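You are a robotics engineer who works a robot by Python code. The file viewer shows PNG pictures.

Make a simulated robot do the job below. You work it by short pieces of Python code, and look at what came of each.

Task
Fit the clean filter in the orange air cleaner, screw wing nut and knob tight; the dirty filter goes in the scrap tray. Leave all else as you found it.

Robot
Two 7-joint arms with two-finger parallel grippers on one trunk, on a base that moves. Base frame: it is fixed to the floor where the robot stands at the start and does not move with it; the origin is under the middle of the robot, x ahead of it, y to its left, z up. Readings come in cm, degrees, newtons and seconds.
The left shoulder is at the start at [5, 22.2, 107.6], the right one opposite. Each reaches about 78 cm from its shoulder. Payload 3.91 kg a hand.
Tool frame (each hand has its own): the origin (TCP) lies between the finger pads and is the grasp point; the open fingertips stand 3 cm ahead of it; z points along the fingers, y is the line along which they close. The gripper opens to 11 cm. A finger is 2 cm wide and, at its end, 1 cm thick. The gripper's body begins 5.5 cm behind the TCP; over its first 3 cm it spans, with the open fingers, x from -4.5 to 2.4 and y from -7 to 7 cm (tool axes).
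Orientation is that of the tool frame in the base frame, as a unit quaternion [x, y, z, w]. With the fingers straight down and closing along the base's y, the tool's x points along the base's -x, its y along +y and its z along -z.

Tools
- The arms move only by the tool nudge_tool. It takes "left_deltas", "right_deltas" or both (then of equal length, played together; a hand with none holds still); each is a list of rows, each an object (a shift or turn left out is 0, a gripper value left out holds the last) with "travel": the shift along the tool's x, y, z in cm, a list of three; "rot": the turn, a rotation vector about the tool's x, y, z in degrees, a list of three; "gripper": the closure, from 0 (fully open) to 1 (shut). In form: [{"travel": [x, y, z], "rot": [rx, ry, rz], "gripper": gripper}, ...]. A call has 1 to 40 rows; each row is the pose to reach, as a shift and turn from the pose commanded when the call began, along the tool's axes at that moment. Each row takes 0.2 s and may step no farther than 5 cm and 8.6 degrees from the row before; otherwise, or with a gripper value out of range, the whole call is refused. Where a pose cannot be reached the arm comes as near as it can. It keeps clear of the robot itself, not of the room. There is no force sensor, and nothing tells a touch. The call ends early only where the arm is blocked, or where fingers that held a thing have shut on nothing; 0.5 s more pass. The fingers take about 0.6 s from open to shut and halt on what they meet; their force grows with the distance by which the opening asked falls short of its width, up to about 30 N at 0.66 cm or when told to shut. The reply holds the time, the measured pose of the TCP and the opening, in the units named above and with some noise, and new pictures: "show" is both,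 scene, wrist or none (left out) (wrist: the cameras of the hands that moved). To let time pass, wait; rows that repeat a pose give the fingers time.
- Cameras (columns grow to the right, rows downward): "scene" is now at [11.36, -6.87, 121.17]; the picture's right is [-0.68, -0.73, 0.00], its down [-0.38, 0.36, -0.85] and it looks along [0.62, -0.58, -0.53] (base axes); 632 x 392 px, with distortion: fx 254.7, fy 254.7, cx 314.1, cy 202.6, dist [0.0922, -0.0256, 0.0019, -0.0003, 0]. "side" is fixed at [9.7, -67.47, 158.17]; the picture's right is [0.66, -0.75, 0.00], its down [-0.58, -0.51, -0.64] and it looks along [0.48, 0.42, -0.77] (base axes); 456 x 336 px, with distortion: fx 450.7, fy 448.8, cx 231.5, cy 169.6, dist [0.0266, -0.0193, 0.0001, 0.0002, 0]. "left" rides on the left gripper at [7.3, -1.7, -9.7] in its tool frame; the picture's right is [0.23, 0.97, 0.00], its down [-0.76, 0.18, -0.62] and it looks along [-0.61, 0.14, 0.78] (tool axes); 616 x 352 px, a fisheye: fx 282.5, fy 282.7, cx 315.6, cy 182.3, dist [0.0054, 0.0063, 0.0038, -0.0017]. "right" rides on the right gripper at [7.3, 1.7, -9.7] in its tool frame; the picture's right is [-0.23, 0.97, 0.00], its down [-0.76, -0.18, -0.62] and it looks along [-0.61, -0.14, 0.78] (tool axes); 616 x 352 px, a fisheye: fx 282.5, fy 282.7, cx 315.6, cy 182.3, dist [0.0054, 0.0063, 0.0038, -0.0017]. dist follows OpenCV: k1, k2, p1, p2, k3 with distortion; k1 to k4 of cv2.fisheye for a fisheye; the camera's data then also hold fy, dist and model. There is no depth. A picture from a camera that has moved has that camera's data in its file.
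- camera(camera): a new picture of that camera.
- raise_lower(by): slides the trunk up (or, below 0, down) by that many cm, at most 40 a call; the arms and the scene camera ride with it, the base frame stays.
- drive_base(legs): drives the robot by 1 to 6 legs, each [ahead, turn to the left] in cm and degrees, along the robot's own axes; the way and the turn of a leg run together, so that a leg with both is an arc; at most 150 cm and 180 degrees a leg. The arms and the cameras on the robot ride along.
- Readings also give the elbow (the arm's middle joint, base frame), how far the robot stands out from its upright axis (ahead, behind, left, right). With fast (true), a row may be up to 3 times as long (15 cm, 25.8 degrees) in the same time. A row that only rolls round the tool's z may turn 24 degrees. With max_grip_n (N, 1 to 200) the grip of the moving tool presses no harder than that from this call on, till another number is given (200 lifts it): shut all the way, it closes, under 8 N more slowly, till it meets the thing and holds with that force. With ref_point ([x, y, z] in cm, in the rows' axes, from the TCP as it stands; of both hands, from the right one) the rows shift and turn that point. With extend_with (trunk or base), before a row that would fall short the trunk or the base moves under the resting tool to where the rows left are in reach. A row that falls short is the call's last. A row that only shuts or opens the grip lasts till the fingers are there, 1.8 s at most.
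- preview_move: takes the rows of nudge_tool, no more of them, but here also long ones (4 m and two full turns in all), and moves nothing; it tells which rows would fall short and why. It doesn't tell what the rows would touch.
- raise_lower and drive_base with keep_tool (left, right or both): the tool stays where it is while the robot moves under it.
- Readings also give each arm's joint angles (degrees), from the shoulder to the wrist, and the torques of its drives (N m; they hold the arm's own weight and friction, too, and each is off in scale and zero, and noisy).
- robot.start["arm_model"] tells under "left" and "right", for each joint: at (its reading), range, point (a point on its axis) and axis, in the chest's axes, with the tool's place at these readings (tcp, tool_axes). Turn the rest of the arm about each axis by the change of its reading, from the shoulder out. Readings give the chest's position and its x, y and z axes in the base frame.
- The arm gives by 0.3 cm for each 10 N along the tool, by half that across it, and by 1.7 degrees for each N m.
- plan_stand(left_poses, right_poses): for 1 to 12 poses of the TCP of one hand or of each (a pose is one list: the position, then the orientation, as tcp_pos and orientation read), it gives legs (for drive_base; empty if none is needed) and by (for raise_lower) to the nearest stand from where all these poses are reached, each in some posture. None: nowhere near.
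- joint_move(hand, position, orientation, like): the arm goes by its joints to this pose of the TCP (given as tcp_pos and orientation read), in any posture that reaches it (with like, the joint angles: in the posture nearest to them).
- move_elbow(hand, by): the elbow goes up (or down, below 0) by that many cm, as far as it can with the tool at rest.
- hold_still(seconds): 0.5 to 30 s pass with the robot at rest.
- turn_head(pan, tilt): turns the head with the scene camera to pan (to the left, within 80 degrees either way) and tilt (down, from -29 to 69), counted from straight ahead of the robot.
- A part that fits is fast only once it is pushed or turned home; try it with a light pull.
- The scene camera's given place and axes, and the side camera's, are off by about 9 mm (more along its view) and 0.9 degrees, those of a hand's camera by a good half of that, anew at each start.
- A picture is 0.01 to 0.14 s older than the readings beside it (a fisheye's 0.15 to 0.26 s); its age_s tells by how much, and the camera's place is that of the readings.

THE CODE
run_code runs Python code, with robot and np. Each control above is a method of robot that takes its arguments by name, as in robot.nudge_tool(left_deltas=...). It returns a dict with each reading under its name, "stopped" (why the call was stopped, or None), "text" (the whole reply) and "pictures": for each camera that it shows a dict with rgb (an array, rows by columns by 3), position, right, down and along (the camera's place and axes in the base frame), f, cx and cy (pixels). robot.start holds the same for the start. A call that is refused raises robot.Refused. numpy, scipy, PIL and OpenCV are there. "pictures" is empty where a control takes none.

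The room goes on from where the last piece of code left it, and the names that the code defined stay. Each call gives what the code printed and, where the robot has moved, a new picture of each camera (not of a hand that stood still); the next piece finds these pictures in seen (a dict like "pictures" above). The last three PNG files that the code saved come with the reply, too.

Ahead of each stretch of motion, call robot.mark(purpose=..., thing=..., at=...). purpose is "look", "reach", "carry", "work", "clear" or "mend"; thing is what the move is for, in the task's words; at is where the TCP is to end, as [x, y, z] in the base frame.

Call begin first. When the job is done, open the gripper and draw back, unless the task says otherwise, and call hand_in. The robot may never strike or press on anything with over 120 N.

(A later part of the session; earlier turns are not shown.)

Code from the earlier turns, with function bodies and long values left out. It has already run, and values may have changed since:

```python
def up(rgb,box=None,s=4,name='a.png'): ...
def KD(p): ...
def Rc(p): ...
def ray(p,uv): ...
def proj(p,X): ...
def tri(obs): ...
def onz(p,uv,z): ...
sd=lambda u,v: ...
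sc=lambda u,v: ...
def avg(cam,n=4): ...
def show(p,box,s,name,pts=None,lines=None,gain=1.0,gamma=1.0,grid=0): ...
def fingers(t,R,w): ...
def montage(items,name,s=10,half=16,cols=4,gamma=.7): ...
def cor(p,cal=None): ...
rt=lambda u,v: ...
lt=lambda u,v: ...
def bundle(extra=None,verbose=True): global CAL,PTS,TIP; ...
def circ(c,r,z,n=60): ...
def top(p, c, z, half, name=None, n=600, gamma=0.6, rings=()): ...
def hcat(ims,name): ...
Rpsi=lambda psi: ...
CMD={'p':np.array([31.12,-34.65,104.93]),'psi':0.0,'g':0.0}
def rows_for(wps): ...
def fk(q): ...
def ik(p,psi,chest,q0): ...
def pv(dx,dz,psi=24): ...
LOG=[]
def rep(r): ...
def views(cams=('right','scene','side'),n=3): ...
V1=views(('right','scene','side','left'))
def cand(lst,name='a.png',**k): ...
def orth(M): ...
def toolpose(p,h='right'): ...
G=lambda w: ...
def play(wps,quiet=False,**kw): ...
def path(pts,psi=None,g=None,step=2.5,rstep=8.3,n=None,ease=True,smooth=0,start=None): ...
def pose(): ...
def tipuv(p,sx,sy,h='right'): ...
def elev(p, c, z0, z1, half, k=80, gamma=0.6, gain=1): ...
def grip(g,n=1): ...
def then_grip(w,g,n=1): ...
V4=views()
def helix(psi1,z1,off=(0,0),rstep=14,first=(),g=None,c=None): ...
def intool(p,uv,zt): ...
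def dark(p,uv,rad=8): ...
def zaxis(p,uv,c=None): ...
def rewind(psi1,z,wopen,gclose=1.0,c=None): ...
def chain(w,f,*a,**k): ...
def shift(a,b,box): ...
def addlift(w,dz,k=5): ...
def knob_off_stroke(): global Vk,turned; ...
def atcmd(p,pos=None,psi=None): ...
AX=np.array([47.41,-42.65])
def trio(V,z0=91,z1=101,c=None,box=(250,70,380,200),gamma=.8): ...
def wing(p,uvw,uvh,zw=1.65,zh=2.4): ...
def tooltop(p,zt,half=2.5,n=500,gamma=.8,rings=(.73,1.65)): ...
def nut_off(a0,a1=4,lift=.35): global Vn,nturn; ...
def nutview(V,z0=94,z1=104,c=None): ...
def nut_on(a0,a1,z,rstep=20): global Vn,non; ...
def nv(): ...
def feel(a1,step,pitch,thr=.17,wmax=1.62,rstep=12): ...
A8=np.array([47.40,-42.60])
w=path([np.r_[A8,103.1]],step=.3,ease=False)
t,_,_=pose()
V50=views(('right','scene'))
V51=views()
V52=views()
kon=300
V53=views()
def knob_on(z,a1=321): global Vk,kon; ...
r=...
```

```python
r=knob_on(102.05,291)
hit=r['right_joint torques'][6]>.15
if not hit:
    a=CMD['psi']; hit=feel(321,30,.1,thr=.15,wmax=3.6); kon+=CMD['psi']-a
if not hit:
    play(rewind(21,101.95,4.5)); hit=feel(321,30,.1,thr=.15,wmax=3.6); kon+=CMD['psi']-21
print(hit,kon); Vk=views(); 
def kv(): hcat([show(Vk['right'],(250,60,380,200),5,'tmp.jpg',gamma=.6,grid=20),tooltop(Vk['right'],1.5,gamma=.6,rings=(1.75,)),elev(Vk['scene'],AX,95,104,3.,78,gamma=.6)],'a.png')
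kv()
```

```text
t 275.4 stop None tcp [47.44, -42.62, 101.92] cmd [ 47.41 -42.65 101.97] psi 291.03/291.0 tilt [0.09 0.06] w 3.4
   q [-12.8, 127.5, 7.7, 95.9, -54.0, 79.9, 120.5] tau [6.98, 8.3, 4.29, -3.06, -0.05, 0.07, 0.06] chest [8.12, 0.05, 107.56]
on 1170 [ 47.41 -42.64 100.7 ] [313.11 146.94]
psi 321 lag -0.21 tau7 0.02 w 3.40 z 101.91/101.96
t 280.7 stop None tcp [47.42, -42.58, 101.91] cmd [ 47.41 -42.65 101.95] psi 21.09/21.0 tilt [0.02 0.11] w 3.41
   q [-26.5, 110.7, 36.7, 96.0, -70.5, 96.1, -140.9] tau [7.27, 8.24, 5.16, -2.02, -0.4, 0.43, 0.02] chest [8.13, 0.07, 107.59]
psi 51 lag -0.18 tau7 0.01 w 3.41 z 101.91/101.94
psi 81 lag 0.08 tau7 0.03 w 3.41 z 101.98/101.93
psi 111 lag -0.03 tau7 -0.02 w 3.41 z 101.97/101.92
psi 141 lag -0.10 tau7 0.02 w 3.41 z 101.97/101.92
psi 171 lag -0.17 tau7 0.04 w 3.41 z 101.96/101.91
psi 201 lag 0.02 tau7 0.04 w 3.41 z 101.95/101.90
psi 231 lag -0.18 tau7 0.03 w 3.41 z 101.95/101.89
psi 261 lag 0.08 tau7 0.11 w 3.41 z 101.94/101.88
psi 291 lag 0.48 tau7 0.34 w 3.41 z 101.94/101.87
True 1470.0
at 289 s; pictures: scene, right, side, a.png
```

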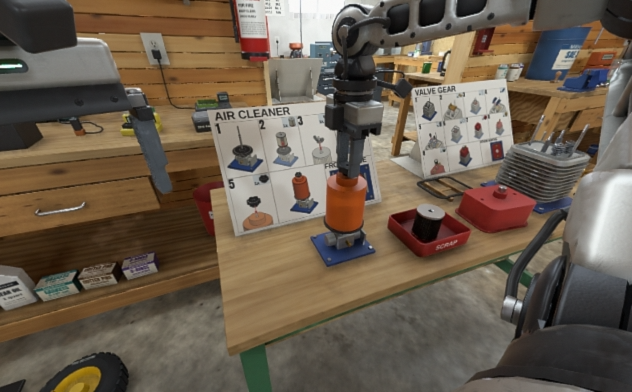

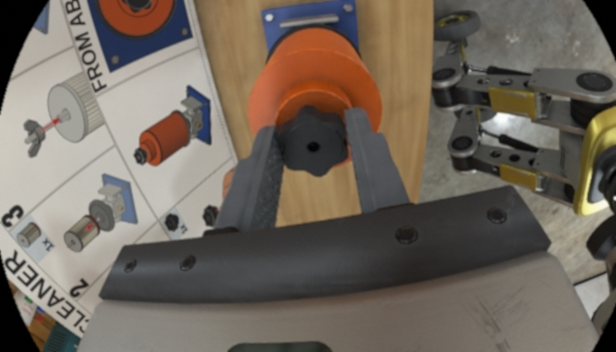

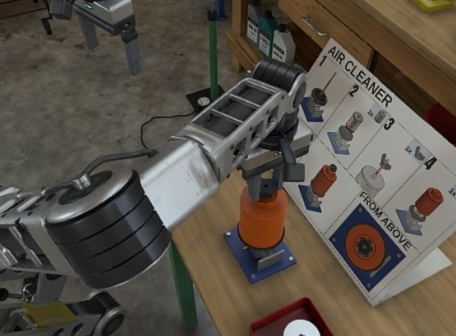

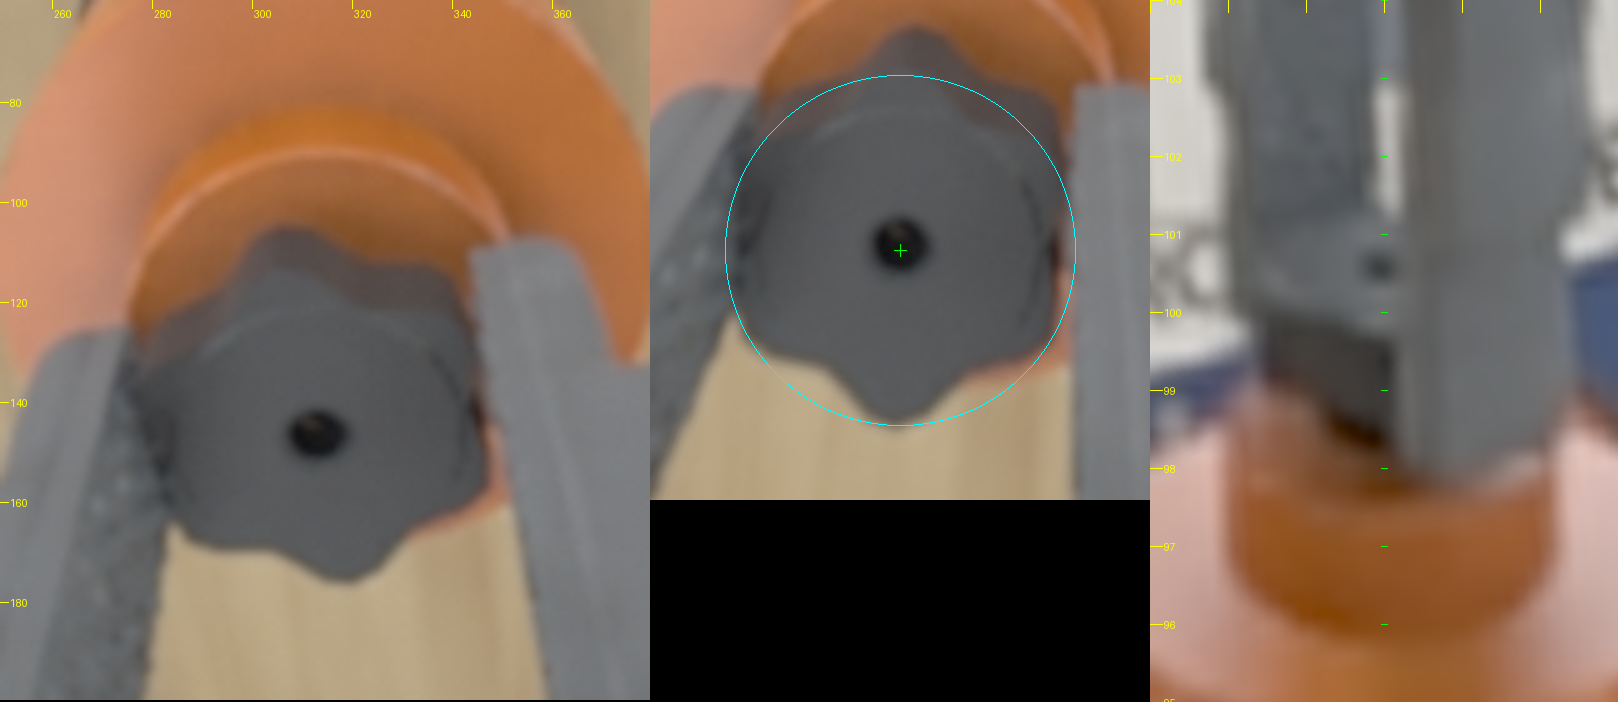

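```python
a=CMD['psi']; hit=feel(336,15,.05,thr=.75,wmax=3.7,rstep=7.5); kon+=CMD['psi']-a
print(hit,kon); Vk=views(); kv(); print(zaxis(Vk['side'],dark(Vk['side'],(265,185),4)),LOG[-1]['right_joint angles'])
```

```text
psi 306 lag 1.03 tau7 0.52 w 3.41 z 101.94/101.87
psi 321 lag 1.24 tau7 0.66 w 3.41 z 101.93/101.87
psi 336 lag 1.07 tau7 0.56 w 3.45 z 102.15/101.87
False 1515.0
[ 47.41 -42.64 100.56] [-11.8, 133.7, 0.9, 96.2, -47.3, 74.5, 160.0]
at 291 s; pictures: scene, right, side, a.png
```

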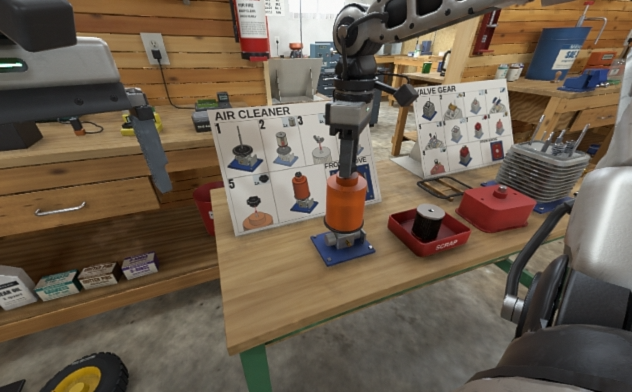

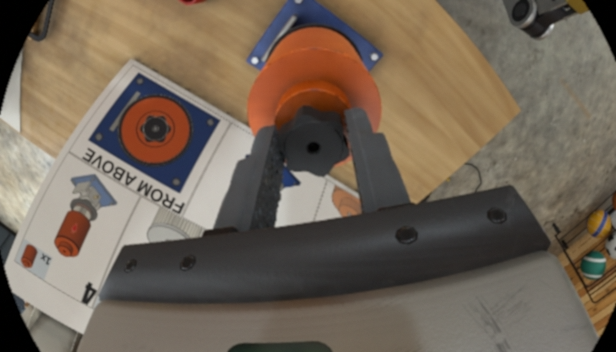

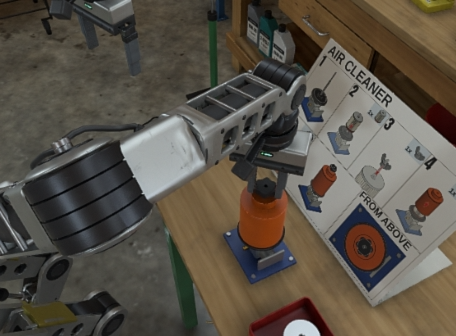

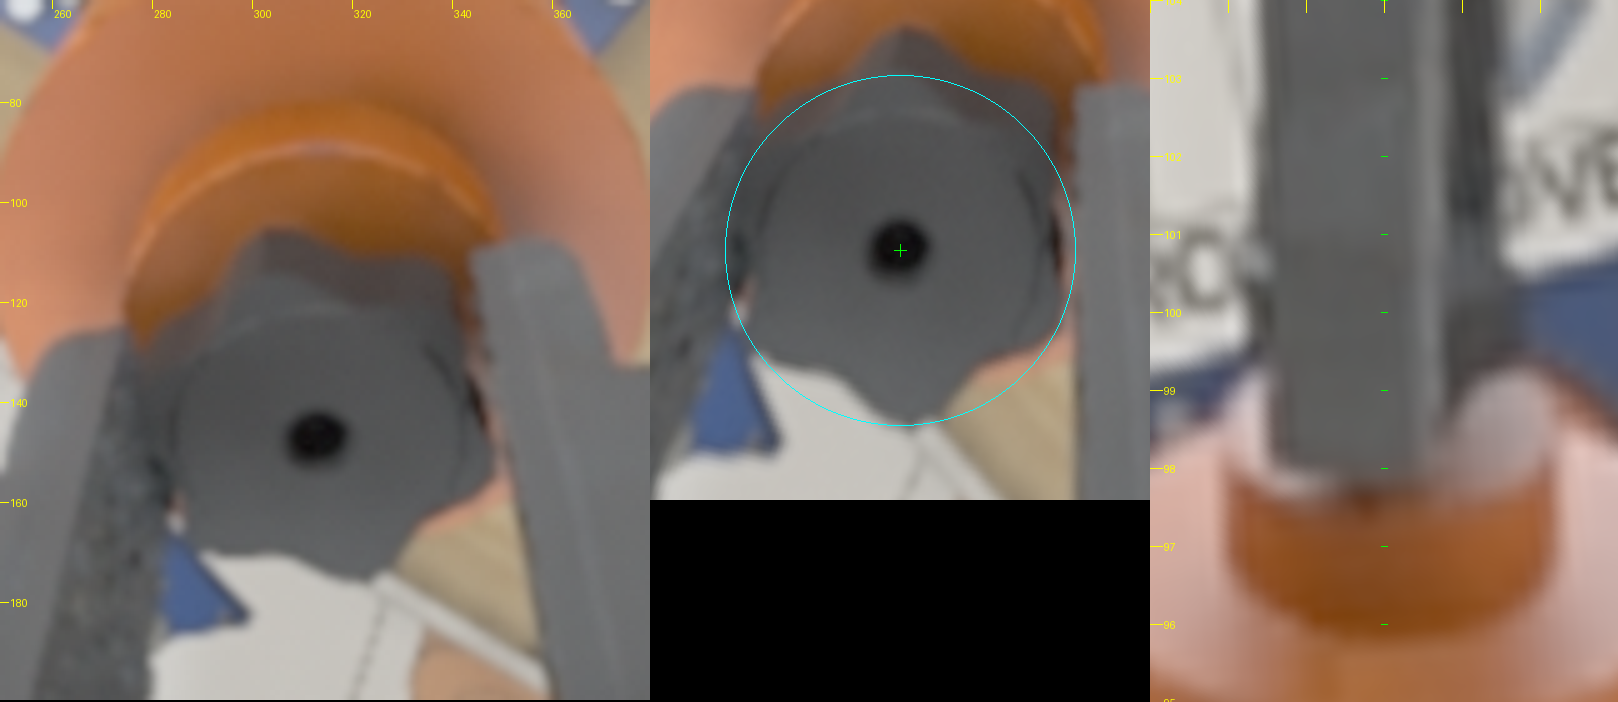

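```python
robot.mark(purpose='clear',thing='knob',at=[37,-37,111])
w=[(np.r_[AX,102.0],335,None),(np.r_[AX,102.0],335,G(6))]
w=chain(w,path,[np.r_[AX,110],[37,-37,111]],g=0.0,smooth=3.5,step=2)
r=play(w); VF=views()
hcat([elev(V[c],AX,80,104,5,36,gamma=.8) for c in('scene','side') for V in (V1,VF)],'a.png')
hcat([show(V1['scene'],(200,80,620,300),2,'tmp.jpg'),show(VF['scene'],(200,80,620,300),2,'tmp.jpg')],'b.png')
hcat([show(V1['side'],(140,20,456,336),2.5,'tmp.jpg'),show(VF['side'],(140,20,456,336),2.5,'tmp.jpg')],'c.png')
print([l['stopped'] for l in LOG if l['stopped']])
```

```text
t 294.7 stop None tcp [37.04, -37.04, 111.06] cmd [ 37. -37. 111.] psi 335.18/335.0 tilt [0.09 0.14] w 11.02
   q [16.8, 138.1, -2.5, 112.4, -40.5, 88.2, 168.0] tau [2.53, 6.68, 3.64, -3.88, 0.01, 0.18, -0.05] chest [8.16, -0.03, 107.71]
[]
at 295 s; pictures: scene, right, side, a.png, b.png, c.png
```

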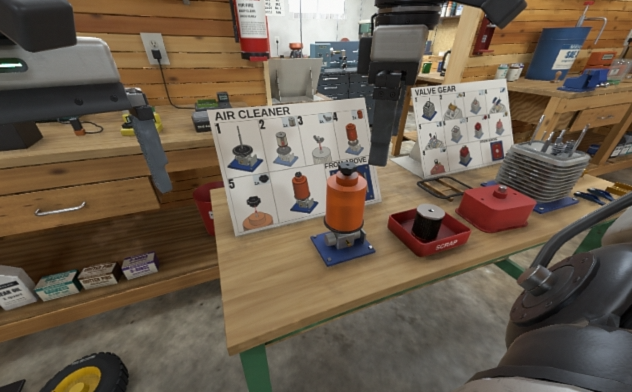

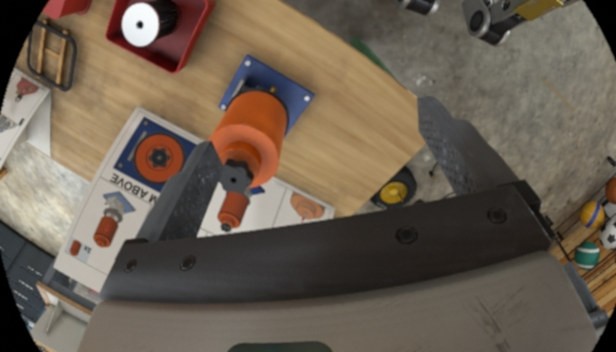

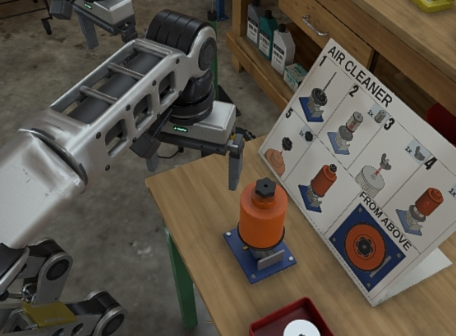

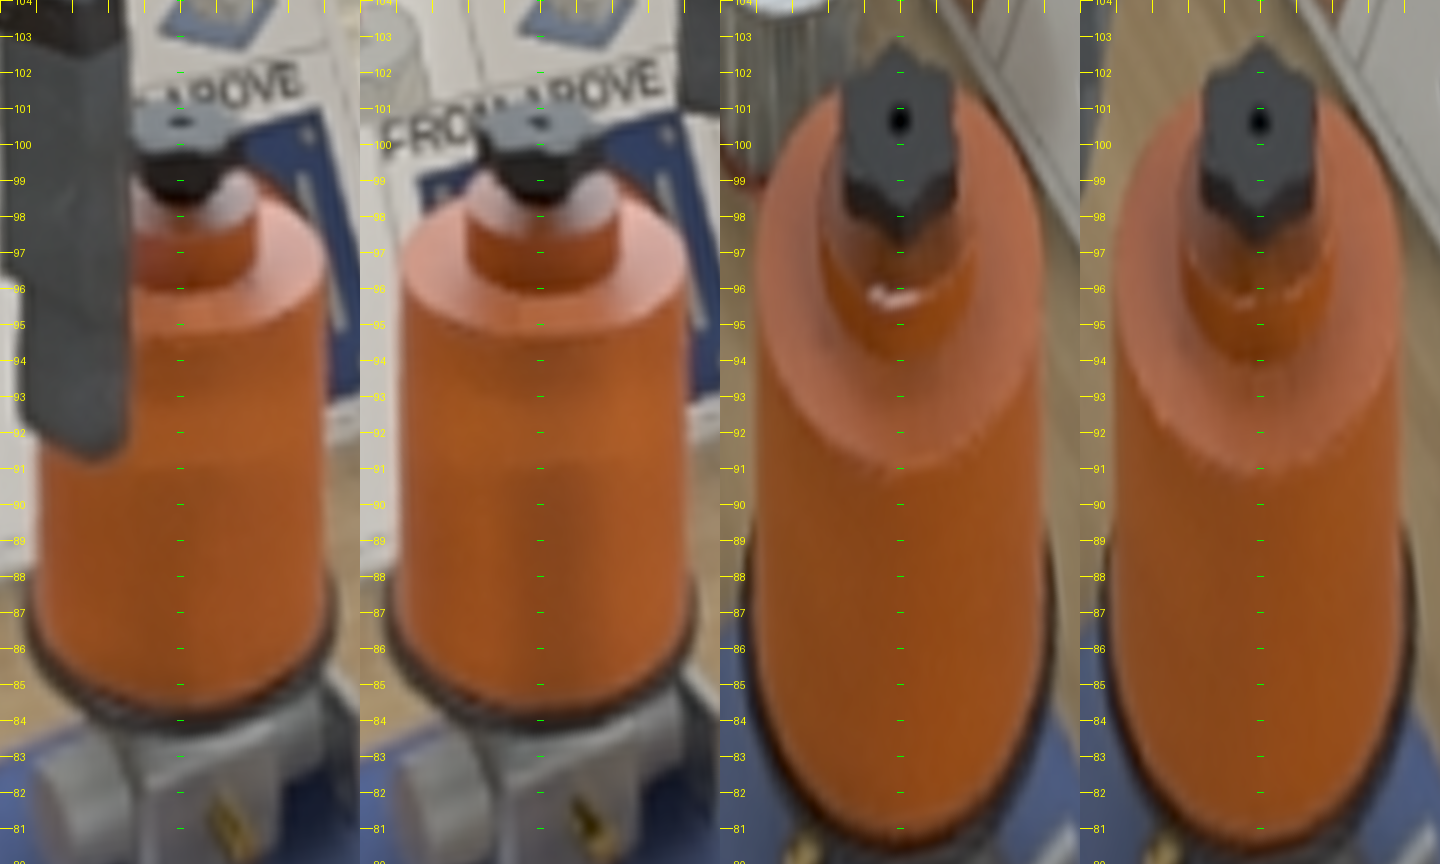

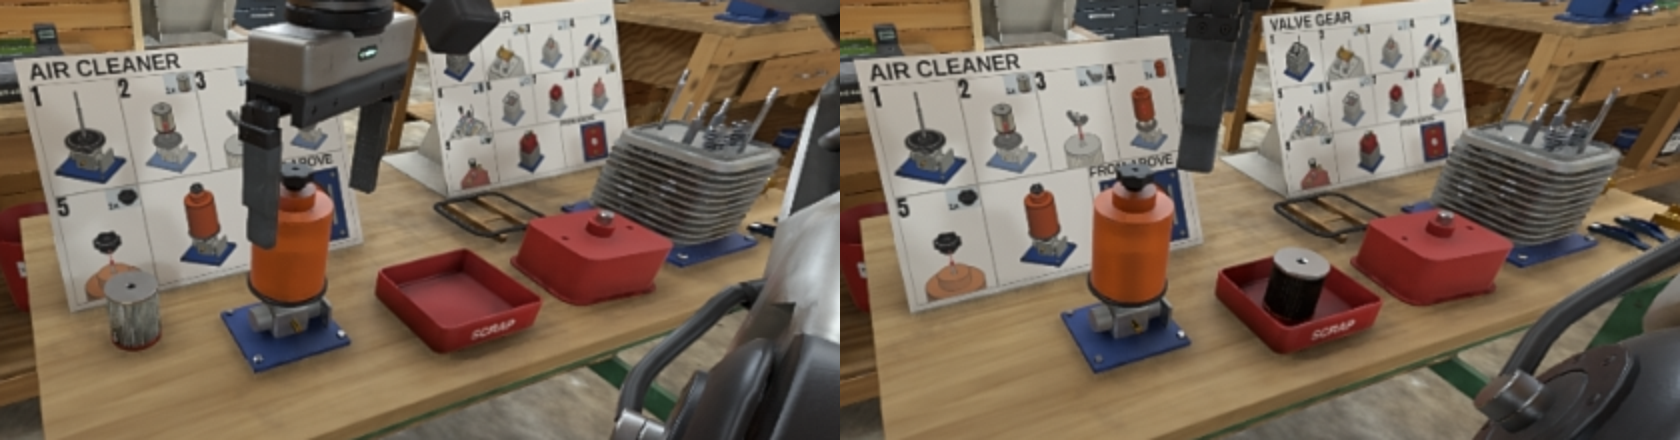

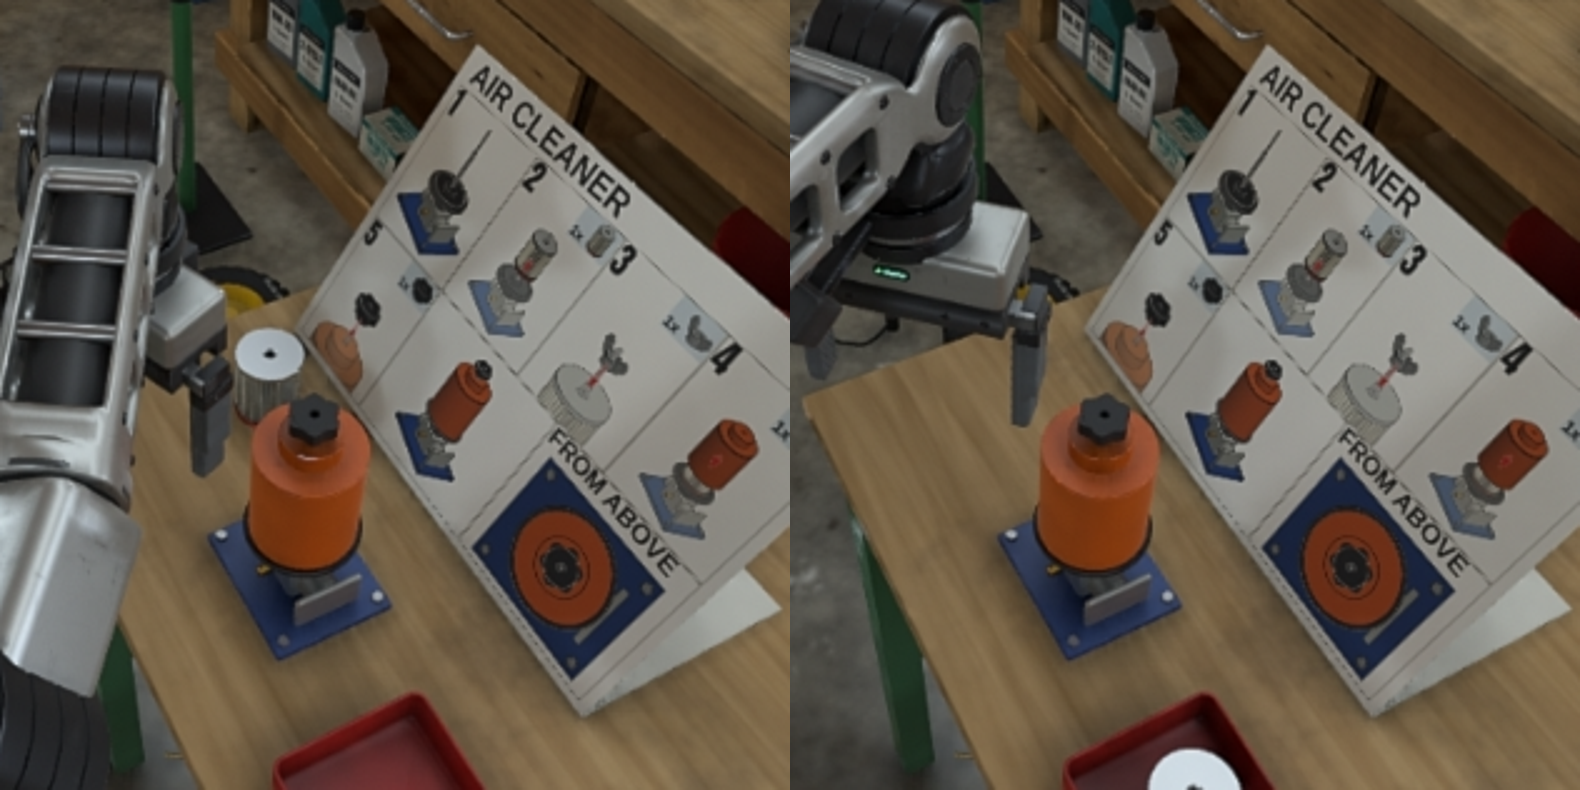

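Request:
hand_in()

```text
Handed in.
```

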